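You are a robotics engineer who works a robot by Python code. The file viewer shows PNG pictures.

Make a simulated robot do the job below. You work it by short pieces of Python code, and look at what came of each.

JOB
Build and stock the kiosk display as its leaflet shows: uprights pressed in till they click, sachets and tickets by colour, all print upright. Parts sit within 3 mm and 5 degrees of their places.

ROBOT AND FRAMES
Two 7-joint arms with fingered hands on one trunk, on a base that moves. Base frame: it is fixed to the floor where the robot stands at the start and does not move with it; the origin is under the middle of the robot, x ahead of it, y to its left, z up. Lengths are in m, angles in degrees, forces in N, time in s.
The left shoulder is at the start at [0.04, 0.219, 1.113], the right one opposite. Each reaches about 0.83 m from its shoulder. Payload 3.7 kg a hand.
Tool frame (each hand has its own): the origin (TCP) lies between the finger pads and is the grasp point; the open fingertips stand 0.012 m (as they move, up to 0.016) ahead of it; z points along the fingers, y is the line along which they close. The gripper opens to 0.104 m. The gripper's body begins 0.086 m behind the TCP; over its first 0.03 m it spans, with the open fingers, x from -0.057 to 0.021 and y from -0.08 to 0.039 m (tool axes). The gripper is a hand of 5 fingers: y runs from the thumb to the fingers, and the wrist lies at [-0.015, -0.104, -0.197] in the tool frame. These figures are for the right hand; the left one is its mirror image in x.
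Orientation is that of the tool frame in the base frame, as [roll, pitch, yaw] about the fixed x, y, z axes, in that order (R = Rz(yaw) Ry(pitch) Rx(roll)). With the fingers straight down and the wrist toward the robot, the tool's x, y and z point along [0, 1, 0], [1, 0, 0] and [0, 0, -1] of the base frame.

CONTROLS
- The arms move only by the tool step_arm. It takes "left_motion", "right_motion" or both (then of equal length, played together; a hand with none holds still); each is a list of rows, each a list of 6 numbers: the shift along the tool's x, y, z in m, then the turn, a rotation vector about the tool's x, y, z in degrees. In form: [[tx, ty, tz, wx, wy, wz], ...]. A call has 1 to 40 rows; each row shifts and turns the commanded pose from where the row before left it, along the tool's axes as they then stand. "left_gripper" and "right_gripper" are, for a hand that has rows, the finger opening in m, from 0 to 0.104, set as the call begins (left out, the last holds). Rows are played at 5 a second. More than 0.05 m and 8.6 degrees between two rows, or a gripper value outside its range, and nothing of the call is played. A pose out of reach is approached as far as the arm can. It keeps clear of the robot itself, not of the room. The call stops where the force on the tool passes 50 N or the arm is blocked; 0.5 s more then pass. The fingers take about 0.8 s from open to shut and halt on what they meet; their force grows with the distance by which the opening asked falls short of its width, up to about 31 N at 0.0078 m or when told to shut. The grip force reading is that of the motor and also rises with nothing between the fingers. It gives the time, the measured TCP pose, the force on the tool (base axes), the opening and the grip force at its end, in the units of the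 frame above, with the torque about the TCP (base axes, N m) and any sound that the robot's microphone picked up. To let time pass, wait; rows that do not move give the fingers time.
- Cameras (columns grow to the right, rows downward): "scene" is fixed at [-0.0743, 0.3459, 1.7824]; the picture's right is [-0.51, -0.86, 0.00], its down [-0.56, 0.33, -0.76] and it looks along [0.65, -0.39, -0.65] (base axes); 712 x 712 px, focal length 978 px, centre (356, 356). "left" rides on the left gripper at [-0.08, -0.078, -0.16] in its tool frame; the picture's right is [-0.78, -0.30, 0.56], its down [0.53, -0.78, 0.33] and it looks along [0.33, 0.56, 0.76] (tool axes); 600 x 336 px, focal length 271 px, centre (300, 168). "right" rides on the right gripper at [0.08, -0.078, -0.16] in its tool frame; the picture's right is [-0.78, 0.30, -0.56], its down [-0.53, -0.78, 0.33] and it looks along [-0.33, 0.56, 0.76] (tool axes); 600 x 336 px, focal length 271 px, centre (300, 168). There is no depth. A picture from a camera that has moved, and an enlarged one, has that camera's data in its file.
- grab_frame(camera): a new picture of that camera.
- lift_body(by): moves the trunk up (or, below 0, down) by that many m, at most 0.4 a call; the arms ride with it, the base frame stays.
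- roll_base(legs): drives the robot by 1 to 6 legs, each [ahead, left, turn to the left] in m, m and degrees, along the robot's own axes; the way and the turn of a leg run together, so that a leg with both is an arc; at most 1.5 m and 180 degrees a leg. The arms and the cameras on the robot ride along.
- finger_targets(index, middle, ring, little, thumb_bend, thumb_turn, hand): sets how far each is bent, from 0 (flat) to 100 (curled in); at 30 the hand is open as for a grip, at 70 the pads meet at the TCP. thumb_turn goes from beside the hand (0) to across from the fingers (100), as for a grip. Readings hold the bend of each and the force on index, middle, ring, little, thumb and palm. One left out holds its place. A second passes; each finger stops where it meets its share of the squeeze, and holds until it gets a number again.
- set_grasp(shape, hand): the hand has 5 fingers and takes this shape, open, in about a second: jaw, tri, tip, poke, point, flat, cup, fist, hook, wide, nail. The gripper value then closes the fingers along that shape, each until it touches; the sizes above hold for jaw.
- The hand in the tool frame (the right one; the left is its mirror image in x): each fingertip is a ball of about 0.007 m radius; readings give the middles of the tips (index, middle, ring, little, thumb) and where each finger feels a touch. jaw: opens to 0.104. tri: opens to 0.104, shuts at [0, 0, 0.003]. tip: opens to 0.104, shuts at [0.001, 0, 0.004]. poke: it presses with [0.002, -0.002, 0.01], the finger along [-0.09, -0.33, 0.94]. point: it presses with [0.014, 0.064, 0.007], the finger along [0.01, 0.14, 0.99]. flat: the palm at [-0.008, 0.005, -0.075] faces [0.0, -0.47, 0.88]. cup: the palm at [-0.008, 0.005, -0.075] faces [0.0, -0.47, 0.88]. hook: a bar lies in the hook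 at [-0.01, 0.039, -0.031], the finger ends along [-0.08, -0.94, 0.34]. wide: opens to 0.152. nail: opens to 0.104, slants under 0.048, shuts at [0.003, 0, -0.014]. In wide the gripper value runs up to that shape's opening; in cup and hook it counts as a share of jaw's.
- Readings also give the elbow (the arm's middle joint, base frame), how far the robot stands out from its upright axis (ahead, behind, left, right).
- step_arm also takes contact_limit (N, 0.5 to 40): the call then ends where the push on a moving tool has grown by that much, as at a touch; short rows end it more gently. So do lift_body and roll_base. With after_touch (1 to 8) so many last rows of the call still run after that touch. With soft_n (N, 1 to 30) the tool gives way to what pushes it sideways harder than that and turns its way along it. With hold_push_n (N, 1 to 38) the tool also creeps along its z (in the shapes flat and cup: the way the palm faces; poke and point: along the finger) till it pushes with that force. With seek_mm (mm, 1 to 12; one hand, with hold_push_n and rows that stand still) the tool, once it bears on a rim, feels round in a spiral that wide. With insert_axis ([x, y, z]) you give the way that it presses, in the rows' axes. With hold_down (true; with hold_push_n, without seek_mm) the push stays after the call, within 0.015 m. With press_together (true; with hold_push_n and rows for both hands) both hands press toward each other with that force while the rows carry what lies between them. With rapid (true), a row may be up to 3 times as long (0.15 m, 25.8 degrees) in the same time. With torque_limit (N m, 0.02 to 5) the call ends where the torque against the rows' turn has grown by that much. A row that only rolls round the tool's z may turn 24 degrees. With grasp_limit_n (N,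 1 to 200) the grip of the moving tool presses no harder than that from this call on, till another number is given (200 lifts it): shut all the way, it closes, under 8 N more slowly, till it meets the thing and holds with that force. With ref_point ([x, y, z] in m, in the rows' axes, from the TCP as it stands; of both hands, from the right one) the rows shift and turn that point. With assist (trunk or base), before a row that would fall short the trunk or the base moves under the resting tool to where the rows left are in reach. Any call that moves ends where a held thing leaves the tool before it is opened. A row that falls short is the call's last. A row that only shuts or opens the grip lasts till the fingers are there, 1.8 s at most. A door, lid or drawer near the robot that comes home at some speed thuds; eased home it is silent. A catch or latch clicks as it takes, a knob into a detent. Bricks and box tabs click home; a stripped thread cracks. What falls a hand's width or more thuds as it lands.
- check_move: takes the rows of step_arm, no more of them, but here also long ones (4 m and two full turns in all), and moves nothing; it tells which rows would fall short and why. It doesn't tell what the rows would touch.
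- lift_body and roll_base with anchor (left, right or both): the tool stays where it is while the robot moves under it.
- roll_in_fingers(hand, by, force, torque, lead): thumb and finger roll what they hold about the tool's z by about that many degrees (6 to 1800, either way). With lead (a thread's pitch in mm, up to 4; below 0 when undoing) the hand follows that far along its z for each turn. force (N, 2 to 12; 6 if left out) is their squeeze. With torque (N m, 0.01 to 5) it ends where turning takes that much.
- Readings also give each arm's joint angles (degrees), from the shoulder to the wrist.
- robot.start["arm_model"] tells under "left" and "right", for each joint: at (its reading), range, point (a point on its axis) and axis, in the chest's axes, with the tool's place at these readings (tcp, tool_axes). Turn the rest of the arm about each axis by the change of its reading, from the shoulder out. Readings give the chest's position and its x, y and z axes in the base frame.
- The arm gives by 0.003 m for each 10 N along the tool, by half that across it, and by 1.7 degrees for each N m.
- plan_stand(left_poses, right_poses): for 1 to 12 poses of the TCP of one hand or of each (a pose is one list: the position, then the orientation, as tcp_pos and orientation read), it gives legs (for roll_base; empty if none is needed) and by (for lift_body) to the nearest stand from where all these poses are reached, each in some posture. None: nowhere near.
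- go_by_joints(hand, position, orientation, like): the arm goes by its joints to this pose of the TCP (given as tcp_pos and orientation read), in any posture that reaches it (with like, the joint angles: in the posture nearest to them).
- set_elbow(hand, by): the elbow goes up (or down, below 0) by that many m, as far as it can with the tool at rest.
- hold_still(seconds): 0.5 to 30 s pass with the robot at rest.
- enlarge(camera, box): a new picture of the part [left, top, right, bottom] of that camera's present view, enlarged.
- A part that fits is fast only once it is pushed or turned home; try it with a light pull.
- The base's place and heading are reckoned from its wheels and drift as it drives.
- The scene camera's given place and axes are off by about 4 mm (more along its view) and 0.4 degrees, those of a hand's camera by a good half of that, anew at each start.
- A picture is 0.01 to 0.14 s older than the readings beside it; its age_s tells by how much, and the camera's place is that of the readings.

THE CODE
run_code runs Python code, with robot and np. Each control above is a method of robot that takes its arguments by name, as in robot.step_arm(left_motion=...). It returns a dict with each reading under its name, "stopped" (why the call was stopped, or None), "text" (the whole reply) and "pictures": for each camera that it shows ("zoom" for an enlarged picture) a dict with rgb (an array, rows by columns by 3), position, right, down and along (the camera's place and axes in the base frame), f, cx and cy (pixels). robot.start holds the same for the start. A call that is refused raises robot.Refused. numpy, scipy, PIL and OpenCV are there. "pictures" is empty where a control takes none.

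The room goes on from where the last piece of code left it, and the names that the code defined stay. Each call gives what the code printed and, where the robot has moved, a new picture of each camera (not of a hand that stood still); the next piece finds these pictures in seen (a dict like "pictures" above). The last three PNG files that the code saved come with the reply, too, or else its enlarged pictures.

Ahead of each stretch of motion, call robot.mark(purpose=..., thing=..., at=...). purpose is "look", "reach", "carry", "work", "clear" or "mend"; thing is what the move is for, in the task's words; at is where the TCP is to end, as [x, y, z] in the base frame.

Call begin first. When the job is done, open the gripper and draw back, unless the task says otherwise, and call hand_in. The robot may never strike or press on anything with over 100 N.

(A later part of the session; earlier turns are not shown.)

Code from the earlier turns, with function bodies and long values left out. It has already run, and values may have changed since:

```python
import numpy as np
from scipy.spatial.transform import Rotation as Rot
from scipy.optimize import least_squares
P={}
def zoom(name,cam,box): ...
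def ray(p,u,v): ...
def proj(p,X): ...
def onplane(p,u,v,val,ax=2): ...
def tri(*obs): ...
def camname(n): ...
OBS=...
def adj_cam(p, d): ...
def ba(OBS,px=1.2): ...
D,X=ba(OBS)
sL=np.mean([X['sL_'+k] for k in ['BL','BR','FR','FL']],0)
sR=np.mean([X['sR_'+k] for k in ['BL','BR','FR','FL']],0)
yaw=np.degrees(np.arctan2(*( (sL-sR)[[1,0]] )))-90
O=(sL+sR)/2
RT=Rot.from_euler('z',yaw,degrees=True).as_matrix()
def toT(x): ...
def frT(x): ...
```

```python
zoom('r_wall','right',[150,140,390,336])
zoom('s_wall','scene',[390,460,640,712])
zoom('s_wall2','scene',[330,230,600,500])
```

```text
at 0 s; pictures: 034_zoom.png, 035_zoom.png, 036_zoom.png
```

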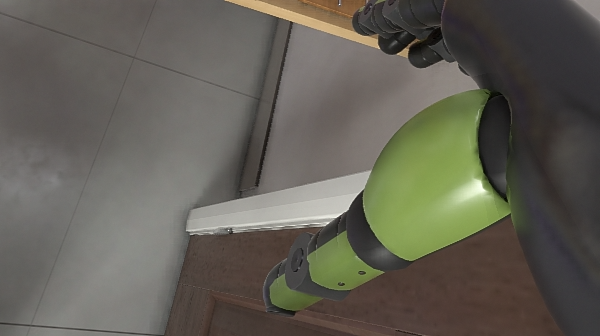

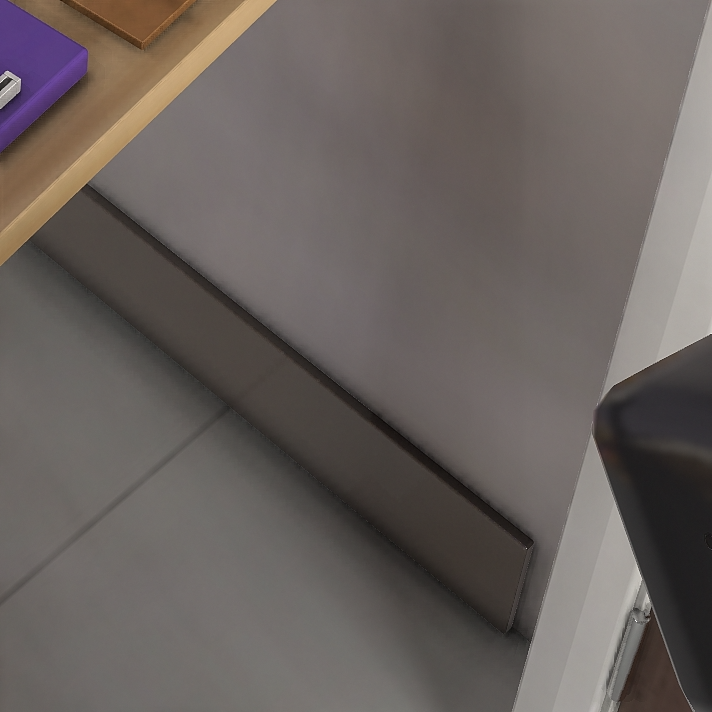

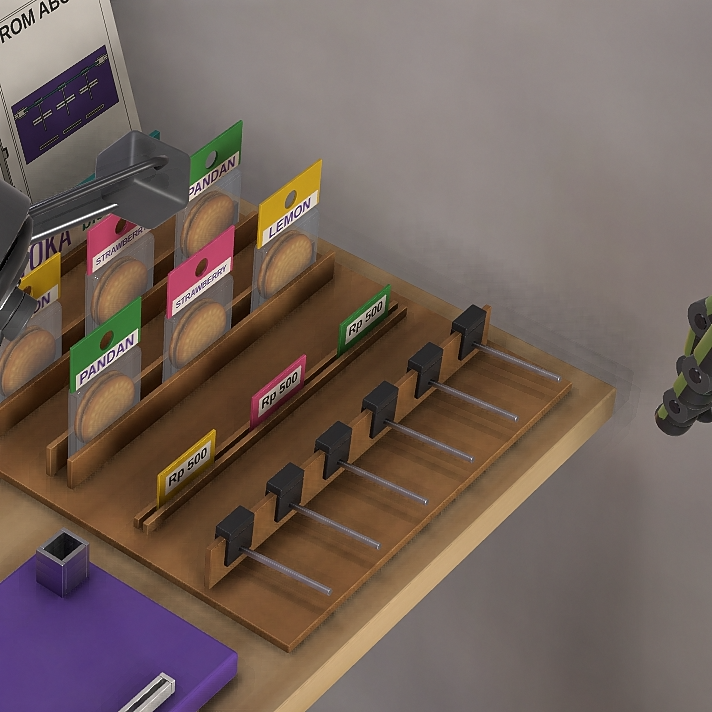

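```python
for uv in [(35,241),(230,405),(507,632),(528,642)]: print('skirt bottom',toT(onplane('s_wall',*uv,0)))
for uv in [(277,20),(260,98),(241,191),(191,210),(185,229),(189,238),(165,335)]: print('r floor',toT(onplane('r_wall',*uv,0)))
print(toT(tri(('s_wall',528,545),('r_wall',256,188))[0]),toT(tri(('s_wall',638,612),('r_wall',229,229))[0]))
for uv in [(710,5),(595,400),(513,710)]:
    print('frame edge',[toT(onplane('s_wall',*uv,z))[:2] for z in (0,0.5,1.0)])
# rh finger joints by the two cameras
Rr=Rot.from_euler('xyz',robot.start['right_orientation'],degrees=True).as_matrix(); pr=np.array(robot.start['right_tcp_pos'])
def onx(p,u,v,x):
    o,d=ray(p,u,v); o=(o-pr)@Rr; d=d@Rr; return o+d*(x-o[0])/d[0]
Ps=adj_cam(P['s_rh'],D['scene'])
for n,uv,x in [('tip',(185,375),0.0066),('DIP',(184,351),0.017),('PIP',(216,303),0.018),('MCP',(300,200),0.012),('ttip',(535,660),0),('tIP',(506,591),0.012),('tMCP',(520,460),0),('cam',(505,280),0.085)]:
    print(n,onx(Ps,*uv,x))
```

```text
skirt bottom [ 0.2131 -0.5352 -0.    ]
skirt bottom [ 0.0018 -0.5094  0.    ]
skirt bottom [-0.2599 -0.4813 -0.    ]
skirt bottom [-0.2753 -0.4843  0.    ]
r floor [ 0.2839 -0.534   0.    ]
r floor [ 0.0136 -0.5096  0.    ]
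r floor [-0.2544 -0.4889  0.    ]
r floor [-0.3137 -0.365   0.    ]
r floor [-0.3587 -0.3584  0.    ]
r floor [-0.3785 -0.3718  0.    ]
r floor [-0.5825 -0.3552  0.    ]
[-0.2547 -0.4937  0.0903] [-0.3698 -0.367   0.2888]
frame edge [array([-0.075, -1.125]), array([-0.2302, -0.6399]), array([-0.3854, -0.1547])]
frame edge [array([-0.2077, -0.6953]), array([-0.3257, -0.3307]), array([-0.4437,  0.0339])]
frame edge [array([-0.2946, -0.4322]), array([-0.3882, -0.1414]), array([-0.4818,  0.1494])]
tip [0.0066 0.0593 0.0016]
DIP [ 0.017   0.0521 -0.017 ]
PIP [ 0.018   0.0444 -0.0392]
MCP [ 0.012   0.0314 -0.0787]
ttip [ 0.     -0.0571  0.0032]
tIP [ 0.012  -0.0527 -0.0221]
tMCP [ 0.     -0.0379 -0.0458]
cam [ 0.085  -0.0838 -0.1733]
at 0 s; pictures: none, as the robot has not moved
```

```python
AM=robot.start['arm_model']
def fk(hand,q,full=False):
    m=AM[hand]; R=np.eye(3); t=np.zeros(3); pts=[]; axs=[]
    for i in range(7):
        p=np.array(m['point'][i]); a=np.array(m['axis'][i]); a=a/np.linalg.norm(a)
        pts.append(R@p+t); axs.append(R@a)
        Ri=Rot.from_rotvec(a*np.radians(q[i]-m['at'][i])).as_matrix()
        t=t+R@(p-Ri@p); R=R@Ri
    tcp=R@np.array(m['tcp'])+t; A=np.array(m['tool_axes']).T; U,_,Vt=np.linalg.svd(A); Rt=R@(U@Vt)
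    return (tcp,Rt,np.array(pts),np.array(axs)) if full else (tcp,Rt)
print(fk('right',[0,0,0,2,0,0,0],True))
print(fk('left',[0,0,0,2,0,0,0],True))
c=robot.check_move(right_motion=[[0.1,0.1,0,0,0,0],[0,0,0,0,0,60]])
print(c.keys()); print(c['text'])
def Rtool(z,y):
    z=np.array(z,float);z/=np.linalg.norm(z);y=np.array(y,float);y-=z*(y@z);y/=np.linalg.norm(y);return np.stack([np.cross(y,z),y,z],1)
def poseB(pT,RTt):
    return list(frT(pT))+list(Rot.from_matrix(RT@RTt).as_euler('xyz',degrees=True))
ps=[poseB([0.2,0.12,0.785],Rtool([0,0,-1],[0,1,0])),poseB([0.0,0.122,0.94],Rtool([1,0,0],[0,1,0])),poseB([0.0,-0.122,0.94],Rtool([1,0,0],[0,1,0])),poseB([0.2,0.0,0.79],Rtool([0,0,-1],[0,1,0])),poseB([0,0,1.0],Rtool([0,0,-1],[1,0,0]))]
c=robot.plan_stand(right_poses=[[float(x) for x in p] for p in ps]); print(c['text'])
```

```text
(array([ 0.022 , -0.2037, -0.831 ]), array([[-0.0001,  0.8203, -0.5719],
       [ 1.    , -0.0005, -0.0009],
       [-0.001 , -0.5719, -0.8203]]), array([[ 0.0376, -0.1494,  0.0008],
       [ 0.0376, -0.2179,  0.0009],
       [ 0.0378, -0.218 , -0.0943],
       [ 0.0583, -0.2183, -0.3162],
       [ 0.0418, -0.2183, -0.4106],
       [ 0.0491, -0.2185, -0.6095],
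       [ 0.0512, -0.2186, -0.6644]]), array([[ 0.    , -1.    ,  0.0011],
       [-1.    , -0.    , -0.0021],
       [ 0.0021, -0.0011, -1.    ],
       [ 0.    , -1.    ,  0.001 ],
       [ 0.0369, -0.001 , -0.9993],
       [ 0.0001, -1.    ,  0.001 ],
       [ 0.037 , -0.001 , -0.9993]]))
(array([ 0.022 ,  0.2046, -0.8316]), array([[-0.    ,  0.8204, -0.5718],
       [ 1.    , -0.0006, -0.0009],
       [-0.0011, -0.5718, -0.8204]]), array([[ 0.0376,  0.1519,  0.0005],
       [ 0.0376,  0.2204,  0.0004],
       [ 0.0378,  0.2202, -0.0947],
       [ 0.0582,  0.22  , -0.3168],
       [ 0.0417,  0.22  , -0.4111],
       [ 0.0491,  0.2197, -0.6101],
       [ 0.0511,  0.2197, -0.665 ]]), array([[ 0.    , -1.    ,  0.0011],
       [ 1.    ,  0.    ,  0.0021],
       [-0.0021,  0.0011,  1.    ],
       [ 0.0001, -1.    ,  0.0011],
       [-0.0371,  0.0011,  0.9993],
       [ 0.0001, -1.    ,  0.0011],
       [-0.0371,  0.0011,  0.9993]]))
dict_keys(['stopped', 'text', 'every row is in reach', 'right fingertips at the last pose, as now bent (base frame)', 'pictures'])
every row is in reach
right fingertips at the last pose, as now bent (base frame): [[0.53, -0.207, 1.086], [0.516, -0.216, 1.085], [0.501, -0.224, 1.089], [0.487, -0.23, 1.108], [0.466, -0.108, 1.087]]
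solution.py:74: UserWarning: Gimbal lock detected. Setting third angle to zero since it is not possible to uniquely determine all angles.
legs: [[0.375, 0.3, 0.0], [0.0, 0.0, 30.0]]
by: 0.0
at 0 s; pictures: scene
```

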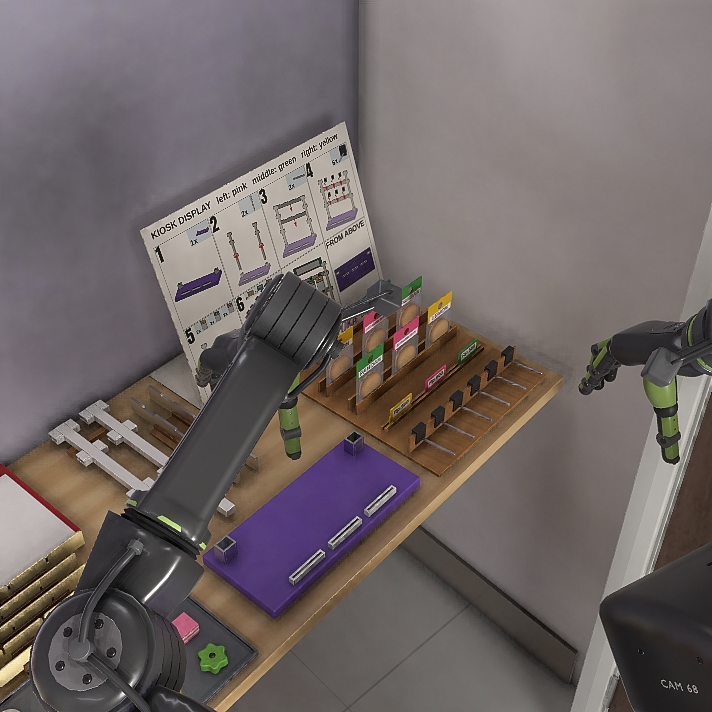

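```python
def Rz(a): return Rot.from_euler('z',a,degrees=True).as_matrix()
def Ry(a): return Rot.from_euler('y',a,degrees=True).as_matrix()
def Rx(a): return Rot.from_euler('x',a,degrees=True).as_matrix()
def rodr(a,th):
    K=np.array([[0,-a[2],a[1]],[a[2],0,-a[0]],[-a[1],a[0],0]]); return np.eye(3)+np.sin(th)*K+(1-np.cos(th))*K@K
AMn={}
for h in AM:
    A=np.array(AM[h]['tool_axes']).T; U,_,Vt=np.linalg.svd(A)
    ax=np.array(AM[h]['axis']); ax/=np.linalg.norm(ax,axis=1)[:,None]
    AMn[h]=(np.array(AM[h]['point']),ax,np.array(AM[h]['at']),np.array(AM[h]['tcp']),U@Vt,np.array(AM[h]['range']))
def fk(hand,q):
    pt,ax,at,tcp,A,_=AMn[hand]; R=np.eye(3); t=np.zeros(3); pts=np.zeros((7,3)); axs=np.zeros((7,3))
    for i in range(7):
        pts[i]=R@pt[i]+t; axs[i]=R@ax[i]
        Ri=rodr(ax[i],np.radians(q[i]-at[i])); t=t+R@(pt[i]-Ri@pt[i]); R=R@Ri
    return R@tcp+t,R@A,pts,axs
def jac(p,pts,axs): return np.vstack([np.cross(axs,p-pts).T,axs.T])
def ik(hand,p,R,q0,null=0.0,it=60):
    q=np.array(q0,float); rg=AMn[hand][5]; mid=rg.mean(1); half=(rg[:,1]-rg[:,0])/2
    for k in range(it):
        pc,Rc,pts,axs=fk(hand,q); e=np.r_[p-pc,Rot.from_matrix(R@Rc.T).as_rotvec()*0.3]
        if np.abs(e).max()<2e-5 and (null==0 or k>8): break
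        J=jac(pc,pts,axs); J[3:]*=0.3
        Ji=J.T@np.linalg.inv(J@J.T+1e-4*np.eye(6)); dq=Ji@e
        if null and k<8:
            g=-((q-mid)/half)**5; dq=dq+(np.eye(7)-np.linalg.pinv(J)@J)@g*null
        dq=np.degrees(dq); dq*=min(1,20/max(1e-9,np.abs(dq).max())); q=np.clip(q+dq,rg[:,0],rg[:,1])
    return q,np.abs(e).max()
def swivel_set(hand,p,R,q0,step=8):
    # walk the self-motion both ways
    q,e=ik(hand,p,R,q0)
    if e>1e-3: return []
    out=[q]; rg=AMn[hand][5]
    for sg in (1,-1):
        qq=q.copy(); prev=None
        for k in range(50):
            pc,Rc,pts,axs=fk(hand,qq); n=np.linalg.svd(jac(pc,pts,axs))[2][-1]
            if prev is None: n=n*sg*np.sign(n[np.argmax(np.abs(n))])
            elif n@prev<0: n=-n
            prev=n; q2=qq+n*step
            if (q2<rg[:,0]).any() or (q2>rg[:,1]).any(): break
            q2,e=ik(hand,p,R,q2,it=8)
            if e>1e-3: break
            qq=q2; out.append(qq) if sg==1 else out.insert(0,qq)
    return out
def inchest(st,pT,R):
    Rc=Rz(st[2]); c=np.array([st[0],st[1],st[3]]); return (np.array(pT)-c)@Rc,Rc.T@R
def armT(st,hand,q):
    _,_,pts,_=fk(hand,q); return pts@Rz(st[2]).T+[st[0],st[1],st[3]]
def wallclear(pts):
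    S=np.vstack([np.linspace(pts[1],pts[3],8),np.linspace(pts[3],pts[5],8)])
    dx=np.maximum(S[:,0]+0.315,0); dy=S[:,1]+0.36
    d1=np.where(dy>0,np.hypot(dx,dy),dx); d2=S[:,1]+0.52+0.11*S[:,0]
    return min(d1.min(),d2.min())
def margin(hand,q):
    rg=AMn[hand][5]; return np.minimum(q-rg[:,0],rg[:,1]-q).min()
DN=[0,0,-1]
def tiltY(y,t): return Rtool([np.sin(np.radians(t)),0,-np.cos(np.radians(t))],y)
def tiltX(t): return Ry(-t)@Rtool(DN,[1,0,0])
poses={}
for s,n in ((1,'inv'),(-1,'nat')):
    y=[0,s,0]
    poses['u1pick_'+n]=([0.21,0.121,0.785],tiltY(y,0))
    poses['u2pick_'+n]=([0.21,0.068,0.785],tiltY(y,0))
    poses['uL_'+n]=([0,0.122,0.95],tiltY(y,90))
    poses['uR_'+n]=([0,-0.122,0.95],tiltY(y,90))
    poses['rail_'+n]=([0.2,0.0,0.79],tiltY(y,0))
    poses['hk1_'+n]=([-0.085,-0.2,0.795],tiltY(y,35))
    poses['hk6_'+n]=([-0.085,-0.42,0.795],tiltY(y,35))
    poses['hkLL_'+n]=([-0.03,0.072,0.89],tiltY(y,35))
    poses['hkUR_'+n]=([-0.03,-0.072,1.0],tiltY(y,35))
poses['railL']=([0,0,0.9],tiltX(0)); poses['head']=([0,0,1.12],tiltX(0)); poses['headp']=([0.17,-0.3,0.82],tiltX(0))
poses['sac3']=([0.06,-0.39,0.86],tiltX(0)); poses['sac1']=([0.06,-0.22,0.86],tiltX(0)); poses['sacLL']=([-0.035,0.072,0.89],tiltX(35));poses['tk']=([-0.09,0.072,0.81],tiltX(10))
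rng=np.random.default_rng(0)
def allsol(hand,p,R,n=14):
    rg=AMn[hand][5]; sets=[]
    for k in range(n):
        q0=rg[:,0]+(rg[:,1]-rg[:,0])*rng.uniform(0.15,0.85,7); q0[:4]=np.array([50,40,-30,90])+rng.normal(0,20,4)
        q,e=ik(hand,p,R,q0)
        if e>1e-3 or any(np.abs(np.array(s)-q).max(1).min()<12 for s in sets): continue
        sets.append(swivel_set(hand,p,R,q))
    return sets
def report(st,names,hand='right'):
    for n in names:
        p,R=inchest(st,*poses[n]); txt=''
        for s in allsol(hand,p,R):
            sc=[min(margin(hand,q)/20,(wallclear(armT(st,hand,q))-0.06)/0.06) for q in s]
            i=int(np.argmax(sc)); q=s[i]
            if sc[i]>0.1: txt+=' | %s m%d w%.2f e%s'%(q.astype(int),margin(hand,q),wallclear(armT(st,hand,q)),np.round(armT(st,hand,q)[3],2))
        print(n,txt)
import time; t=time.time()
report((-0.42,0.25,0,1.11),poses); print(time.time()-t)
```

```text
u1pick_inv 
u2pick_inv 
uL_inv 
uR_inv  | [-32 125 -35 117 -98 -76  94] m21 w0.13 e[-0.27 -0.23  1.25] | [-34  46  35 117 -45  38  14] m26 w0.14 e[-0.49 -0.21  0.93] | [-30 123 -35 117  80  74 -85] m23 w0.13 e[-0.28 -0.24  1.25]
rail_inv 
hk1_inv  | [-36 124 -37 101  47  50 -25] m22 w0.12 e[-0.27 -0.24  1.24] | [ 161  139 -138  101   92  -90 -115] m7 w0.11 e[-0.44 -0.19  0.89] | [-15  38  42 101 -90  94  64] m20 w0.11 e[-0.43 -0.18  0.88] | [ -14   37   42  101   88  -95 -115] m19 w0.11 e[-0.43 -0.17  0.87]
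hk6_inv 
hkLL_inv  | [ 118   72 -134  136   67  -24  -29] m7 w0.10 e[-0.28 -0.27  1.15] | [-36 129  10 136 -17  -7  65] m7 w0.16 e[-0.25 -0.21  1.26] | [ -52  110   34  136 -115   20  155] m7 w0.11 e[-0.28 -0.26  1.17] | [-34 139   4 136 122  15 -70] m7 w0.21 e[-0.23 -0.17  1.3 ] | [  12   18    6  136 -121  103  111] m7 w0.29 e[-0.3  -0.07  0.82]
hkUR_inv  | [  9 125 -22 121  -8  34  54] m21 w0.13 e[-0.39 -0.23  1.29] | [ 14  57  22 121  98 -92 -68] m22 w0.12 e[-0.32 -0.24  0.96] | [  18  114  -22  121  148  -38 -104] m15 w0.10 e[-0.4  -0.26  1.23]
u1pick_nat 
u2pick_nat  | [  81   -4 -112   19   74  -90  117] m17 w0.39 e[-0.07  0.08  1.05] | [  78   -4  -98   19 -120   93  -63] m17 w0.39 e[-0.07  0.07  1.05] | [ 67 -11 -11  19 150  97 -76] m11 w0.39 e[-0.09  0.1   1.01]
uL_nat  | [ -2   0 -45 124 -87 -82 146] m19 w0.39 e[-0.38  0.05  0.79] | [ -4  -2 -43 124  91  79 -33] m19 w0.39 e[-0.39  0.06  0.79]
uR_nat  | [  61   73 -106  137  147  108   23] m6 w0.10 e[-0.29 -0.27  1.06] | [  28   73  -70  137  -37 -102 -165] m6 w0.09 e[-0.33 -0.27  1.02] | [-12 -15  20 137 -25 -30 102] m6 w0.36 e[-0.43  0.11  0.81]
rail_nat  | [  87    9 -120   41   80  -87  124] m26 w0.38 e[-0.07 -0.01  1.09] | [  87   10 -119   41  -99   88  -55] m26 w0.38 e[-0.07 -0.01  1.09] | [ 93 -19 143  41   2  63 -77] m3 w0.39 e[-0.08  0.13  1.11] | [ 57  -8   1  41 136 100 -91] m14 w0.39 e[-0.11  0.08  0.96]
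hk1_nat  | [ -2 -13  41 135 -13 -75  52] m8 w0.28 e[-0.38  0.09  0.8 ]
hk6_nat  | [ 65  10 104 100 -17 -66 -25] m33 w0.11 e[-0.1  -0.04  0.98]
hkLL_nat  | [  5 -18 -26 133 111 108 -98] m4 w0.39 e[-0.34  0.14  0.82] | [ 119   12 -134  133 -104   92   37] m10 w0.37 e[-0.1  -0.02  1.25] | [   6  -16  -27  133  -67 -110   82] m4 w0.39 e[-0.33  0.13  0.81] | [ 119   12 -134  133   75  -92 -142] m10 w0.37 e[-0.1  -0.02  1.25]
hkUR_nat 
railL  | [ 124   65 -132  132   55  -59   76] m11 w0.12 e[-0.26 -0.25  1.18] | [-34 132  17 132  51 -40  94] m11 w0.18 e[-0.24 -0.2   1.28]
head  | [125  63 -88 117  89 -90  54] m24 w0.13 e[-0.25 -0.24  1.21] | [ 124   63  -87  117  -90   90 -125] m24 w0.13 e[-0.25 -0.24  1.2 ]
headp  | [ 49  45 -12  47  53 -65 -24] m45 w0.20 e[-0.2  -0.19  0.98] | [  49   39    3   47 -139   70  150] m21 w0.21 e[-0.18 -0.17  0.97]
sac3  | [ 64  27  68  57 -16 -92 -70] m22 w0.11 e[-0.13 -0.13  1.  ] | [-51 116   1  56  -5  34 121] m14 w0.11 e[-0.26 -0.25  1.19] | [-53 110  15  57 152 -35 -46] m11 w0.10 e[-0.28 -0.26  1.17]
sac1  | [  28   79  -30   97 -108   54 -164] m7 w0.08 e[-0.33 -0.28  1.06] | [ 17  48  11  97  49 -83  -2] m31 w0.15 e[-0.3  -0.21  0.92] | [-35 131 -11  97 -22   4 152] m15 w0.17 e[-0.25 -0.21  1.27] | [ -36  134  -14   97 -152   -5  -74] m11 w0.18 e[-0.24 -0.2   1.28] | [-33 121  -4  97 105 -13  17] m25 w0.13 e[-0.27 -0.24  1.24]
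sacLL 
tk 
14.905169010162354
at 0 s; pictures: none, as the robot has not moved
```

```python
y=[0,-1,0]
poses={'u1':([0.135,0.121,0.785],tiltY(y,0)),'u2':([0.135,0.068,0.785],tiltY(y,0)),'u1up':([0.10,0.121,0.9],tiltY(y,20)),
'uL':([0,0.122,0.87],tiltY(y,90)),'uLup':([0,0.122,0.93],tiltY(y,90)),'uR':([0,-0.122,0.87],tiltY(y,90)),
'r1':([0.2,0.02,0.79],tiltY(y,12)),'r2':([0.2,-0.015,0.79],tiltY(y,12)),'rL':([-0.03,0,0.93],Rx(-12)@tiltX(0)),'rU':([0,0,1.03],Rx(-12)@tiltX(0))}
for st in [(-0.45,0.33,0,1.05),(-0.47,0.30,10,1.05),(-0.44,0.30,0,1.11)]:
    print(st); report(st,poses)
zoom('l_left','left',[120,150,450,336])
for uv in [(330,225),(398,302),(245,320),(290,195),(190,290),(215,325),(380,335)]: print(uv,toT(onplane('left0',*uv,0.78)))
```

```text
(-0.45, 0.33, 0, 1.05)
u1  | [  53  -17    7   59  -57 -109   78] m5 w0.47 e[-0.16  0.2   0.89] | [  53  -17    7   59  122  109 -102] m5 w0.47 e[-0.16  0.21  0.89] | [  98   12 -123   59  -93   93  -44] m21 w0.45 e[-0.1   0.06  1.08]
u2  | [  52  -14   12   63  -58 -106   71] m8 w0.47 e[-0.15  0.19  0.88] | [  97   19 -120   63  -98   92  -47] m22 w0.42 e[-0.11  0.02  1.08] | [  53  -15   14   63  119  105 -108] m7 w0.47 e[-0.16  0.19  0.88]
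u1up  | [ 109   27 -112   93   74 -102  158] m12 w0.39 e[-0.14 -0.02  1.14] | [ 116   23 -122   93  -98   94  -20] m20 w0.40 e[-0.14 -0.    1.17]
uL  | [-10  -3 -22 126  99  59 -32] m17 w0.47 e[-0.45  0.14  0.74] | [-10  -4 -22 126 -80 -59 147] m17 w0.47 e[-0.45  0.14  0.74]
uLup  | [ -5  -7 -23 133 -74 -62 132] m10 w0.47 e[-0.42  0.16  0.74] | [  9  16 -39 133 113  90 -37] m10 w0.40 e[-0.35  0.04  0.75]
uR  | [-21  57  -4 124 138  68   3] m19 w0.21 e[-0.45 -0.15  0.88] | [ -5  -3  30 124 -12 -28 101] m19 w0.36 e[-0.43  0.12  0.73] | [  77   81 -122  124  -30  -90 -146] m19 w0.16 e[-0.35 -0.2   1.03]
r1  | [  92   22 -112   54 -112   85  -50] m29 w0.41 e[-0.11  0.01  1.06] | [ 56  -2   3  54 138  96 -95] m18 w0.47 e[-0.14  0.13  0.89] | [  92   22 -112   54   67  -85  129] m29 w0.41 e[-0.11  0.01  1.06] | [101 -19 138  54   7  47 -80] m3 w0.47 e[-0.11  0.2   1.1 ]
r2  | [  91   26 -110   54   64  -84  126] m30 w0.39 e[-0.12 -0.01  1.05] | [  92   26 -114   54 -112   82  -52] m32 w0.40 e[-0.12 -0.01  1.06] | [  57   -2    9   54  135   92 -100] m20 w0.47 e[-0.14  0.12  0.9 ]
rL  | [ 141   73 -130  128   69  -74   51] m15 w0.17 e[-0.34 -0.19  1.13]
rU  | [ 136   66 -109  114  -98   84 -138] m29 w0.19 e[-0.31 -0.17  1.15] | [ 139   65 -114  114   82  -82   41] m29 w0.19 e[-0.31 -0.17  1.16]
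(-0.47, 0.3, 10, 1.05)
u1  | [ 100   21 -125   64  -91   94  -40] m20 w0.44 e[-0.08  0.05  1.09] | [  53  -17   21   64  -68 -107   74] m5 w0.45 e[-0.16  0.22  0.89] | [  99   21 -124   64   88  -94  139] m20 w0.43 e[-0.08  0.04  1.09] | [  53  -15   18   64  114  108 -104] m6 w0.45 e[-0.16  0.22  0.88]
u2  | [ 100   29 -125   68  -95   92  -42] m21 w0.41 e[-0.09  0.    1.09] | [  52  -13   24   68  -67 -104   68] m9 w0.45 e[-0.15  0.2   0.88] | [  52  -12   22   68  113  105 -111] m9 w0.45 e[-0.15  0.2   0.88]
u1up  | [ 120   30 -128   96  -96   95  -15] m18 w0.40 e[-0.12 -0.01  1.18] | [ 110   35 -113   96   74 -105  162] m9 w0.38 e[-0.11 -0.03  1.14]
uL  | [-11  -4 -18 126 -84 -64 149] m17 w0.45 e[-0.44  0.12  0.74] | [-11  -4 -18 126  95  64 -30] m17 w0.45 e[-0.44  0.12  0.74]
uLup  | [ -7 -13 -16 134  98  60 -46] m9 w0.45 e[-0.43  0.16  0.74] | [ -7 -12 -17 134 -81 -60 133] m9 w0.45 e[-0.43  0.16  0.74]
uR  | [ -9  -6  37 129 -18 -29 107] m14 w0.36 e[-0.43  0.11  0.74] | [-37  79  -4 129 144  91  25] m14 w0.14 e[-0.36 -0.22  0.99] | [ -38   79   -4  129  -35  -91 -154] m14 w0.14 e[-0.36 -0.22  0.99]
r1  | [  95   33 -117   61 -109   86  -44] m28 w0.40 e[-0.1  -0.02  1.07] | [  95   33 -118   61   70  -86  135] m28 w0.40 e[-0.1  -0.02  1.07] | [  54   -4   21   61  123   94 -102] m18 w0.45 e[-0.13  0.16  0.88]
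r2  | [  54    0   22   61  126   92 -104] m22 w0.45 e[-0.13  0.13  0.88] | [  95   37 -116   61   68  -85  132] m29 w0.38 e[-0.11 -0.04  1.07] | [  95   37 -117   61 -111   84  -47] m29 w0.38 e[-0.11 -0.04  1.07]
rL  | [ 150   83 -135  133   67  -85   53] m10 w0.15 e[-0.3  -0.21  1.09] | [-54  95  70 133  66 -87  52] m10 w0.15 e[-0.3  -0.21  1.07] | [ 147   83 -132  133 -112   85 -126] m10 w0.15 e[-0.3  -0.21  1.09]
rU  | [ 145   73 -116  118   79  -91   45] m23 w0.17 e[-0.28 -0.19  1.13] | [ 144   74 -115  118 -100   91 -134] m23 w0.17 e[-0.28 -0.19  1.13] | [-24 107  51 118  81 -88  45] m25 w0.17 e[-0.29 -0.19  1.15]
(-0.44, 0.3, 0, 1.11)
u1  | [  48  -15   -2   56  -47 -108   88] m6 w0.44 e[-0.16  0.17  0.92] | [  90    7 -121   56  -96   91  -40] m23 w0.43 e[-0.09  0.05  1.1 ]
u2  | [  89   16 -118   61 -101   91  -42] m23 w0.41 e[-0.09  0.01  1.1 ] | [  46  -12    3   61  -50 -106   81] m8 w0.44 e[-0.16  0.15  0.91] | [  91   15 -121   61   80  -89  137] m25 w0.41 e[-0.09  0.01  1.11]
u1up  | [ 111   18 -125   94  -99   91  -11] m21 w0.40 e[-0.11 -0.    1.21]
uL  | [ -8   5 -34 115  94  72 -16] m28 w0.42 e[-0.43  0.06  0.8 ] | [-12   0 -29 115 -89 -65 163] m8 w0.44 e[-0.45  0.09  0.8 ]
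uLup  | [ -8   0 -31 124  96  68 -30] m19 w0.44 e[-0.43  0.1   0.79] | [ -7   0 -32 124 -83 -69 149] m19 w0.44 e[-0.43  0.09  0.79]
uR  | [-18   7  14 119 125  30 -26] m24 w0.36 e[-0.48  0.03  0.81] | [-16   1  19 119 -49 -24 143] m24 w0.36 e[-0.47  0.07  0.8 ]
r1  | [  86   18 -115   53   66  -82  136] m31 w0.40 e[-0.1  -0.    1.09] | [  86   18 -115   53 -112   82  -43] m31 w0.40 e[-0.1  -0.    1.09] | [ 96 -20 142  52   1  45 -71] m2 w0.44 e[-0.1   0.18  1.13] | [ 50  -3  -2  53 142  94 -87] m19 w0.44 e[-0.14  0.1   0.93]
r2  | [  85   23 -111   53 -117   81  -47] m33 w0.39 e[-0.11 -0.03  1.08] | [ 50  -2   2  53 139  91 -92] m20 w0.44 e[-0.14  0.09  0.93] | [  84   23 -109   53   61  -82  132] m32 w0.38 e[-0.11 -0.03  1.08]
rL  | [ 132   69 -134  134   57  -70   66] m9 w0.15 e[-0.3  -0.21  1.19] | [-51 109  50 134  57 -72  65] m9 w0.15 e[-0.3  -0.21  1.18] | [  38   59  -26  134 -134  102 -138] m9 w0.17 e[-0.28 -0.19  0.99]
rU  | [ 140   64 -124  123   76  -75   53] m20 w0.17 e[-0.3  -0.2   1.22] | [ 140   64 -124  123 -103   76 -126] m20 w0.17 e[-0.3  -0.2   1.22]
(330, 225) [0.0506 0.1879 0.78  ]
(398, 302) [-0.1212  0.1849  0.78  ]
(245, 320) [0.0482 0.458  0.78  ]
(290, 195) [0.1725 0.2133 0.78  ]
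(190, 290) [0.2163 0.5758 0.78  ]
(215, 325) [0.0939 0.5371 0.78  ]
(380, 335) [-0.1356  0.2402  0.78  ]
at 0 s; pictures: 040_zoom.png
```

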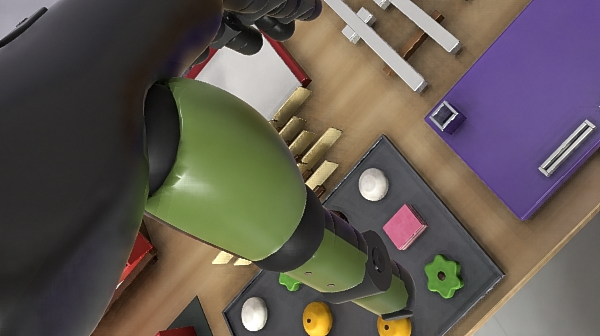

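```python
zoom('s_sac1','scene',[325,305,435,415])
zoom('s_sac2','scene',[385,268,485,368])
zoom('s_hk2','scene',[450,330,550,430])
```

```text
at 0 s; pictures: 041_zoom.png, 042_zoom.png, 043_zoom.png
```

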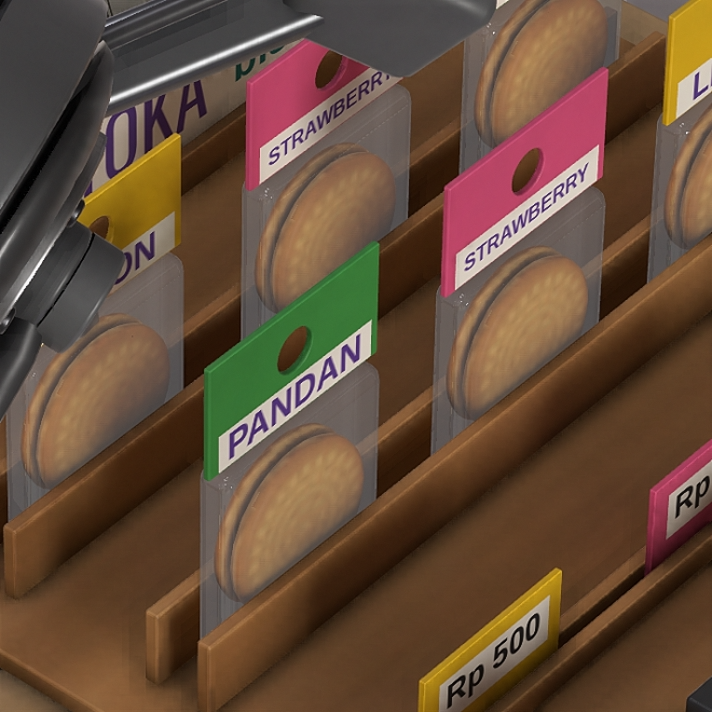

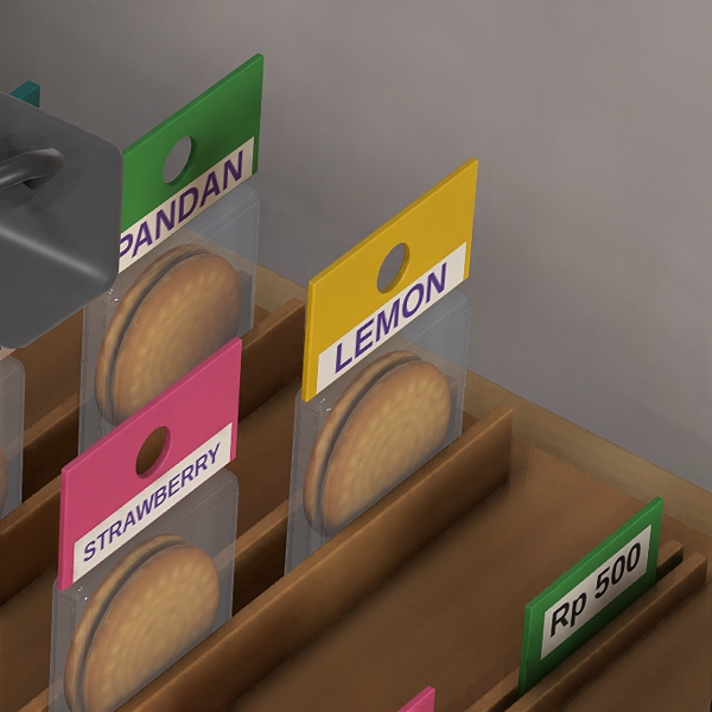

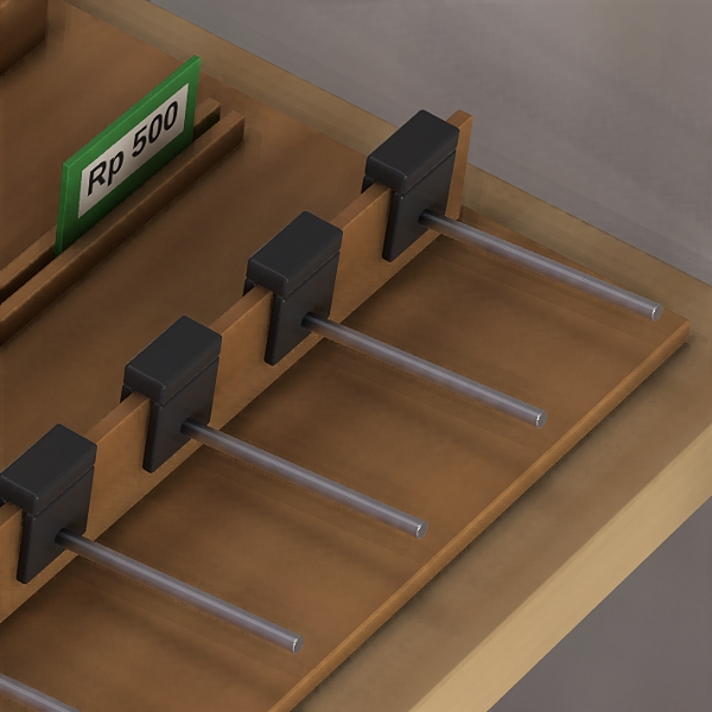

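```python
zoom('l_sacz','left',[425,5,505,50])
zoom('l_hookz','left',[520,55,600,100])
zoom('r_sac','right',[260,20,360,76])
```

```text
at 0 s; pictures: 044_zoom.png, 045_zoom.png, 046_zoom.png
```

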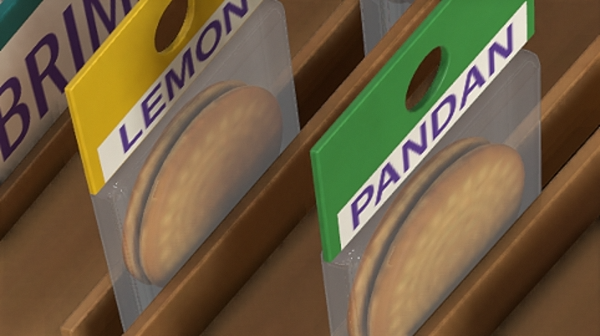

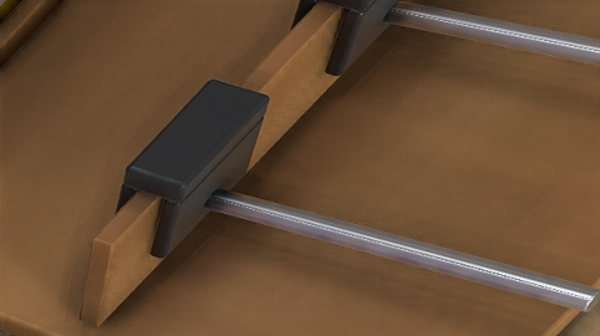

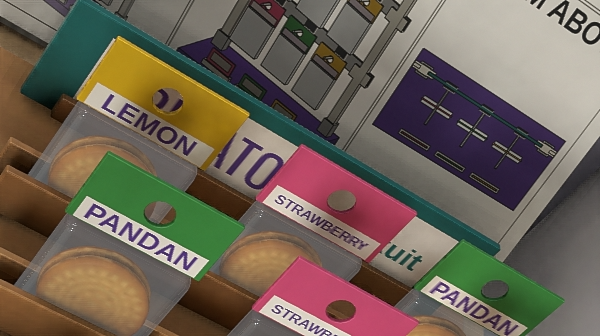

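```python
zoom('s_rail','scene',[120,370,220,470])
zoom('s_slots','scene',[285,475,405,595])
zoom('s_box','scene',[0,450,200,650])
```

```text
at 0 s; pictures: 047_zoom.png, 048_zoom.png, 049_zoom.png
```

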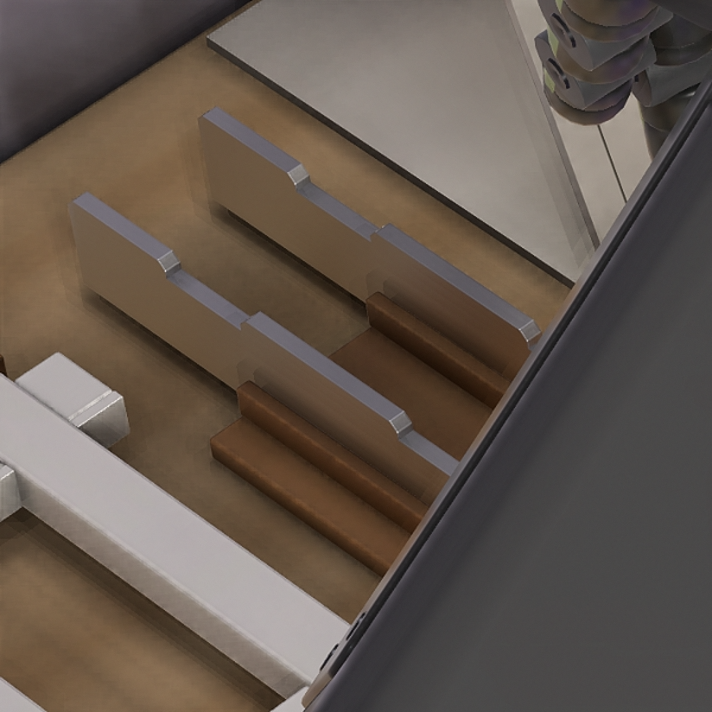

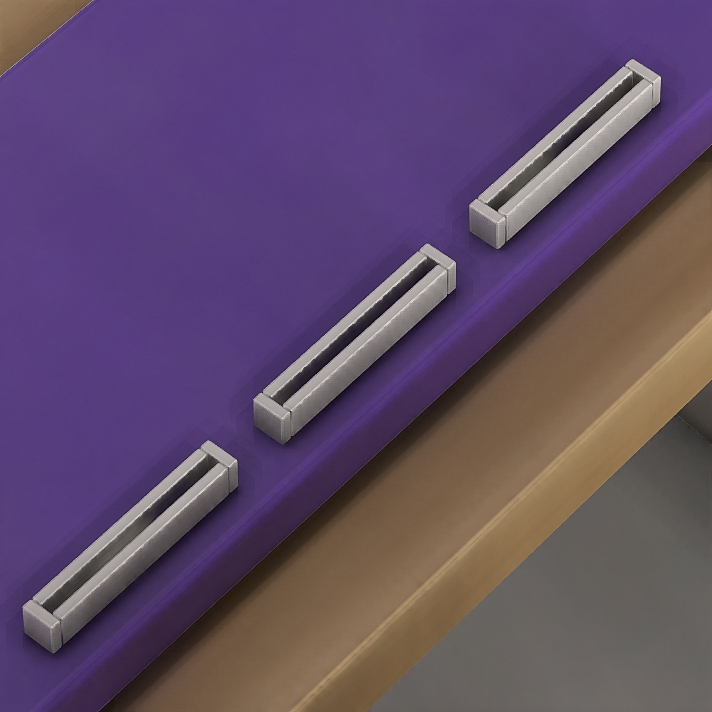

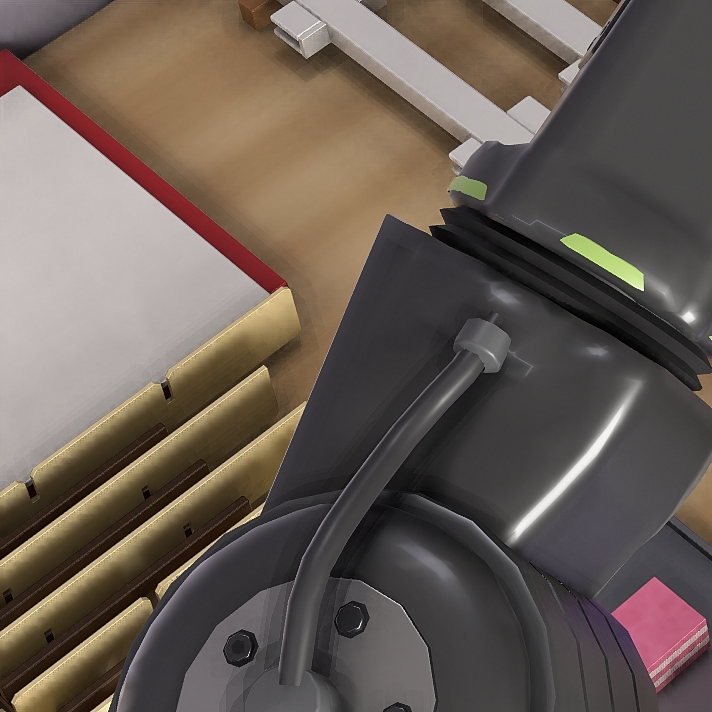

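```python
STAND={k:0 for k in P}     # which stand each picture was taken from
cur_stand=0
def zoom(name,cam,box):
    r=robot.enlarge(camera=cam,box=[float(b) for b in box]); P[name]=r['pictures']['zoom']; STAND[name]=cur_stand; return P[name]
prm=dict(bx0=-101.5,bx1=22,by=142,zb=785,sy=122,sox=9.3,soy=11,zs=812,six=6.5,siy=8.3,slx=-88,slp=71.5,slhx=5,slhy=30,zsl=794,
 u1x=50,u1y=120.7,u1a=0,u2x=50,u2y=67.5,u2a=0,L=300,uw=8,zu=789.5,ut=12,pw=20,p1=127,p2=235,ph=20,
 r1x=198,r1y=20,r1a=0,r2x=198,r2y=-15,r2a=0,RL=113,zr=798,rt=2,nw=14,
 ka=0,hx=-53.5,hy=-201,hp=44,hz=809,hw=10,hd=5,pegx=-116,pegz=795,tx=1,ty=-228,tp=83,tw=24,tz=806,
 sx1=60,sx2=115,say=-226,sw=25,sz=868,shz=858,hdx=165,hdy=-310,hdw=112,hdz=825)
def up(m,i,a,b,c):   # along from foot, left, down from top face
    t=np.radians(m['u%da'%i]); return [m['u%dx'%i]+a*np.cos(t)-b*np.sin(t),m['u%dy'%i]+a*np.sin(t)+b*np.cos(t),m['zu']-c]
def rl(m,i,a,b,c):
    t=np.radians(m['r%da'%i]); return [m['r%dx'%i]+a*np.cos(t)-b*np.sin(t),m['r%dy'%i]+a*np.sin(t)+b*np.cos(t),m['zr']-c]
def rk(m,x,y,z):
    t=np.radians(m['ka']); return [x*np.cos(t)-(y+310)*np.sin(t),-310+x*np.sin(t)+(y+310)*np.cos(t),z]
SG={'BL':(1,1),'BR':(1,-1),'FR':(-1,-1),'FL':(-1,1)}
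def sock(s,c,inner=False,z='zs'): return '[%d*%s,%d*sy+%d*%s,%s]'%(SG[c][0],'six' if inner else 'sox',s,SG[c][1],'siy' if inner else 'soy',z)
def slot(i,c,z='zsl'): return '[slx+%d*slhx,%d*slp+%d*slhy,%s]'%(SG[c][0],2-i,SG[c][1],z)
def hk(i,c): return 'rk(m,hx+%d*hd,hy-%d*hp+%d*hw,hz)'%(SG[c][0],i-1,SG[c][1])
OB=[]
def ob(e,*o,w=1.0):
    for k,u,v in o: OB.append((e,k,u,v,w))
ob('[bx0,by,zb]',*OBS['bFL'],w=.4); ob('[bx0,-by,zb]',*OBS['bFR'],w=.4); ob('[bx1,by,zb]',*OBS['bBL'],w=.3)
for c in SG: ob(sock(1,c),*OBS['sL_'+c]); ob(sock(-1,c),*OBS['sR_'+c])
ob(sock(1,'FL',z='zb'),('s_sockL',360,711)); ob(sock(1,'FR',z='zb'),('s_sockL',470,619),('l_sockL',355,266)); ob(sock(-1,'FL',z='zb'),('s_sockR',346,461)); ob(sock(-1,'BL',z='zb'),('s_sockR',256,404))
ob(sock(1,'BL',1),('s_sockL',283,531));ob(sock(1,'BR',1),('s_sockL',367,461));ob(sock(1,'FR',1),('s_sockL',432,510));ob(sock(1,'FL',1),('s_sockL',347,579))
ob(sock(-1,'BL',1),('s_sockR',281,296));ob(sock(-1,'BR',1),('s_sockR',347,239));ob(sock(-1,'FR',1),('s_sockR',410,277));ob(sock(-1,'FL',1),('s_sockR',345,334))
for i,cs in {1:[(23,603),(54,624),(206,440),(238,461),(55,654)],2:[(253,397),(284,416),(426,243),(457,263),(285,445)],3:[(469,203),(499,222),(631,59),(662,77),(499,250)]}.items():
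    for c,uv in zip(['BL','FL','BR','FR'],cs): ob(slot(i,c),('s_slots',*uv))
    ob(slot(i,'FL','zb'),('s_slots',*cs[4]))
for i,o in {1:[('lb',319,255),('rb',179,168)],2:[('lb',377,196),('rb',309,217)],3:[('lb',438,134),('rb',422,259)]}.items(): ob('[slx,%d*slp,zsl]'%(2-i),*o,w=.7)
ob('up(m,2,0,uw,0)',('s_sockL',371,237),('l_up_foot',434,175)); ob('up(m,2,0,-uw,0)',('s_sockL',445,180),('l_up_foot',469,136))
ob('up(m,2,0,uw,ut)',('s_sockL',377,288),('l_up_foot',449,185)); ob('up(m,2,0,-uw,ut)',('s_sockL',452,229),('l_up_foot',482,147))
ob('up(m,1,0,uw,0)',('l_sockL',138,151),('l_up_foot',318,300)); ob('up(m,1,0,-uw,0)',('l_sockL',181,106),('l_up_foot',354,262))
ob('up(m,2,L,uw,0)',*OBS['u2_headL']);ob('up(m,2,L,-uw,0)',*OBS['u2_headR']);ob('up(m,1,L,uw,0)',*OBS['u1_headL']);ob('up(m,1,L,-uw,0)',*OBS['u1_headR'])
ob('up(m,2,L,pw,0)',*OBS['u2_p3L_top']);ob('up(m,2,L,-pw,0)',*OBS['u2_p3R_top']);ob('up(m,2,p2,pw,0)',*OBS['u2_p2L_top']);ob('up(m,2,p2,-pw,0)',*OBS['u2_p2R_top'])
ob('up(m,1,p1,-pw,0)',*OBS['u1_p1R_top']);ob('up(m,1,p1,pw,0)',*OBS['u1_p1L_top'])
ob('up(m,2,p2-ph,pw,0)',('s_uph',421,330));ob('up(m,1,p2-ph,pw,0)',('s_uph',240,454));ob('up(m,1,p2,pw,0)',('s_uph',184,414));ob('up(m,1,L,pw,0)',('s_uph',19,287));ob('up(m,2,L-ph,pw,0)',('s_uph',253,205))
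ob('up(m,2,p1,-pw,0)',('l_up_head',485,268))
ob('rl(m,1,RL,rt,0)',('s_rail',70,202));ob('rl(m,1,RL,-rt,0)',('s_rail',86,191));ob('rl(m,2,RL,rt,0)',('s_rail',199,118));ob('rl(m,2,RL,-rt,0)',('s_rail',215,107))
ob('rl(m,1,RL,0,0)',('l_rails',44,82));ob('rl(m,2,RL,0,0)',('l_rails',97,21));ob('rl(m,2,-RL,0,0)',('l_rails',466,262),('sb',198,141))
ob('rl(m,1,slp+nw,0,0)',('s_rail',166,254),('l_rails',80,106));ob('rl(m,1,slp-nw,0,0)',('s_rail',251,317));ob('rl(m,1,nw,0,0)',('s_rail',395,415),('l_rails',179,179));ob('rl(m,1,nw-slp,0,0)',('l_rails',295,265))
ob('rl(m,2,slp+nw,0,0)',('s_rail',294,167),('l_rails',132,43));ob('rl(m,2,slp-nw,0,0)',('s_rail',381,229));ob('rl(m,2,nw,0,0)',('s_rail',524,324),('l_rails',235,111));ob('rl(m,2,nw-slp,0,0)',('l_rails',358,190))
for c in SG: ob(hk(1,c),*OBS['h1_'+c],w=.6); ob(hk(2,c),*OBS['h2_'+c],w=.6)
for i,cs in {4:[(124,368),(185,314),(222,335),(160,390)],5:[(246,262),(306,210),(343,231),(283,283)],6:[(366,159),(423,109),(460,129),(403,180)]}.items():
    for c,uv in zip(['BL','BR','FR','FL'],cs): ob(hk(i,c),('s_hk2',*uv),w=.6)
for i,o in {1:OBS['peg1'],2:OBS['peg2'],3:[('s_hk',690,252),('s_hk2',298,645)],4:[('s_hk2',421,530)],5:[('s_hk2',541,420)],6:[('s_hk2',657,312)]}.items(): ob('rk(m,pegx,hy-%d*hp,pegz)'%(i-1),*o,w=.5)
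for i,n in enumerate('YPG'):
    ob('rk(m,tx,ty-%d*tp+tw,tz)'%i,*OBS['t%s_L'%n],w=.5); ob('rk(m,tx,ty-%d*tp-tw,tz)'%i,*OBS['t%s_R'%n],w=.5)
def sac(r,i,dy,z): return 'rk(m,sx%d,say-%d*tp+%s,%s)'%(r,i,dy,z)
ob(sac(1,0,'sw','sz'),('s_sac1',208,370),('l_sacz',315,150),('r_sac',110,152),w=.5);ob(sac(1,0,'-sw','sz'),('s_sac1',377,242),('r_sac',243,221),w=.5);ob(sac(1,0,'0','shz'),('s_sac1',293,350),('l_sacz',426,80),('r_sac',160,213),w=.5)
ob(sac(1,1,'sw','sz'),('s_sac1',447,187),('r_sac',302,257),w=.5);ob(sac(1,1,'-sw','sz'),('s_sac1',605,69),('r_sac',419,319),w=.5)
ob(sac(1,2,'sw','sz'),('s_sac2',311,280),w=.5);ob(sac(1,2,'-sw','sz'),('s_sac2',475,159),w=.5)
ob(sac(2,0,'sw','sz'),('l_sacz',68,89),('r_sac',118,38),w=.5);ob(sac(2,0,'-sw','sz'),('s_sac1',178,135),('r_sac',248,110),w=.5)
ob(sac(2,1,'sw','sz'),('s_sac1',250,77),('r_sac',304,145),w=.5);ob(sac(2,1,'-sw','sz'),('r_sac',417,209),w=.5);ob(sac(2,2,'-sw','sz'),('s_sac2',261,54),('r_sac',564,299),w=.5)
ob('rk(m,hdx,hdy+hdw,hdz)',('l_rack',47,124),('r_sac',78,-2),w=.4);ob('rk(m,hdx,hdy-hdw,hdz)',('s_sac2',36,83),('r_sac',499,245),w=.4)
CAL={'scene':np.zeros(6),'left':np.zeros(6),'right':np.zeros(6)}
STP={0:np.array([O[0],O[1],yaw])}   # T origin and yaw in the robot's reckoned frame, per stand
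SIG={'scene':np.array([.004,.004,.006]+[np.radians(.4)]*3),'left':np.array([.002]*3+[np.radians(.22)]*3),'right':np.array([.002]*3+[np.radians(.22)]*3)}
def camT(k,CAL_=None,STP_=None):
    CAL_=CAL_ or CAL; STP_=STP_ or STP
    c=camname(k); q=adj_cam(P[k],CAL_[c]); s=STP_[0 if c=='scene' else STAND[k]]; R=Rz(s[2])
    q['position']=(q['position']-[s[0],s[1],0])@R
    for a in ('right','down','along'): q[a]=q[a]@R
    return q
_code={}
def ev(e,m):
    if e not in _code: _code[e]=compile(e,'e','eval')
    return np.array(eval(_code[e],{'up':up,'rl':rl,'rk':rk,'m':m,'np':np,**EXTRA},m),float)/1000
EXTRA={}
PRIOR={}
def solve(verbose=2.5):
    keys=list(prm); cams=list(CAL); sts=list(STP); used=set(o[1] for o in OB); p0=dict(prm)
    def unpack(x):
        m=dict(zip(keys,x[:len(keys)])); i=len(keys)
        C={c:x[i+6*j:i+6*j+6]/1000 for j,c in enumerate(cams)}; i+=18
        S={s:x[i+3*j:i+3*j+3]*[.001,.001,1] for j,s in enumerate(sts)}
        return m,C,S
    def res(x,raw=False):
        m,C,S=unpack(x); Q={k:camT(k,C,S) for k in used}; E={}
        for o in OB:
            if o[0] not in E: E[o[0]]=ev(o[0],m)
        r=[(proj(Q[k],E[e])-[u,v])*(1 if raw else w) for e,k,u,v,w in OB]
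        if raw: return r
        r+=[C[c]/SIG[c] for c in cams]+[np.array([(m[k]-PRIOR.get(k,(p0[k],30))[0])/PRIOR.get(k,(0,30))[1] for k in keys])]
        return np.concatenate(r)
    x0=np.r_[[prm[k] for k in keys],np.concatenate([CAL[c]*1000 for c in cams]),np.concatenate([STP[s]*[1000,1000,1] for s in sts])]
    s=least_squares(res,x0,loss='soft_l1',f_scale=1.5,max_nfev=30)
    m,C,S=unpack(s.x); prm.update(m); CAL.update(C); STP.update(S)
    rr=res(s.x,True); print('rms',np.sqrt(np.mean(np.square(rr))))
    for o,r in zip(OB,rr):
        if np.abs(r).max()>verbose: print('  ',o[:4],np.round(r,1))
    for c in CAL: print(c,CAL[c][:3]*1000,np.degrees(CAL[c][3:]))
    print(STP); print({k:round(float(v),1) for k,v in prm.items()})
t=time.time(); solve(); print(time.time()-t)
```

```text
rms 1.0956861137399891
   ('[bx0,by,zb]', 'lb', 277, 318) [-0.9  3.5]
   ('[bx0,by,zb]', 'rb', 22, 137) [-2.8 -0.9]
   ('[-1*sox,1*sy+1*soy,zs]', 's_sockL', 349, 598) [-2.3  3.2]
   ('[slx+-1*slhx,1*slp+1*slhy,zsl]', 's_slots', 54, 624) [-0.1  2.6]
   ('up(m,1,0,-uw,0)', 'l_up_foot', 354, 262) [-0.8  2.7]
   ('up(m,1,p1,pw,0)', 's_uph', 482, 645) [ 0.2 -3.1]
   ('rl(m,2,-RL,0,0)', 'sb', 198, 141) [-3.  -1.2]
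   ('rk(m,sx1,say-0*tp+-sw,sz)', 'r_sac', 243, 221) [0.3 3.8]
   ('rk(m,sx2,say-1*tp+sw,sz)', 's_sac1', 250, 77) [-0.1  3.8]
scene [ 0.769  -1.8241 -0.71  ] [ 0.01   -0.1115 -0.2756]
left [0.4323 1.1235 0.3275] [-0.1176 -0.1021 -0.005 ]
right [ 0.5623 -0.6867 -0.029 ] [-0.203  -0.08    0.2551]
{0: array([ 0.7138, -0.0281, 18.5844])}
{'bx0': -103.2, 'bx1': 23.4, 'by': 142.3, 'zb': 785.6, 'sy': 122.9, 'sox': 9.2, 'soy': 10.8, 'zs': 810.2, 'six': 6.5, 'siy': 8.1, 'slx': -91.3, 'slp': 71.4, 'slhx': 4.4, 'slhy': 28.2, 'zsl': 794.8, 'u1x': 50.5, 'u1y': 120.9, 'u1a': 0.1, 'u2x': 50.4, 'u2y': 67.4, 'u2a': 0.1, 'L': 298.7, 'uw': 7.7, 'zu': 789.0, 'ut': 11.3, 'pw': 19.6, 'p1': 125.3, 'p2': 234.1, 'ph': 20.3, 'r1x': 198.8, 'r1y': 20.1, 'r1a': 0.1, 'r2x': 198.6, 'r2y': -14.6, 'r2a': 0.2, 'RL': 112.4, 'zr': 796.5, 'rt': 2.2, 'nw': 13.8, 'ka': -0.0, 'hx': -53.9, 'hy': -202.2, 'hp': 44.7, 'hz': 805.3, 'hw': 10.8, 'hd': 4.8, 'pegx': -117.9, 'pegz': 793.5, 'tx': 1.6, 'ty': -229.6, 'tp': 84.5, 'tw': 24.8, 'tz': 801.7, 'sx1': 60.4, 'sx2': 120.1, 'say': -228.9, 'sw': 29.2, 'sz': 864.1, 'shz': 850.7, 'hdx': 183.6, 'hdy': -312.7, 'hdw': 113.9, 'hdz': 825.7}
23.90920066833496
at 0 s; pictures: none, as the robot has not moved
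```

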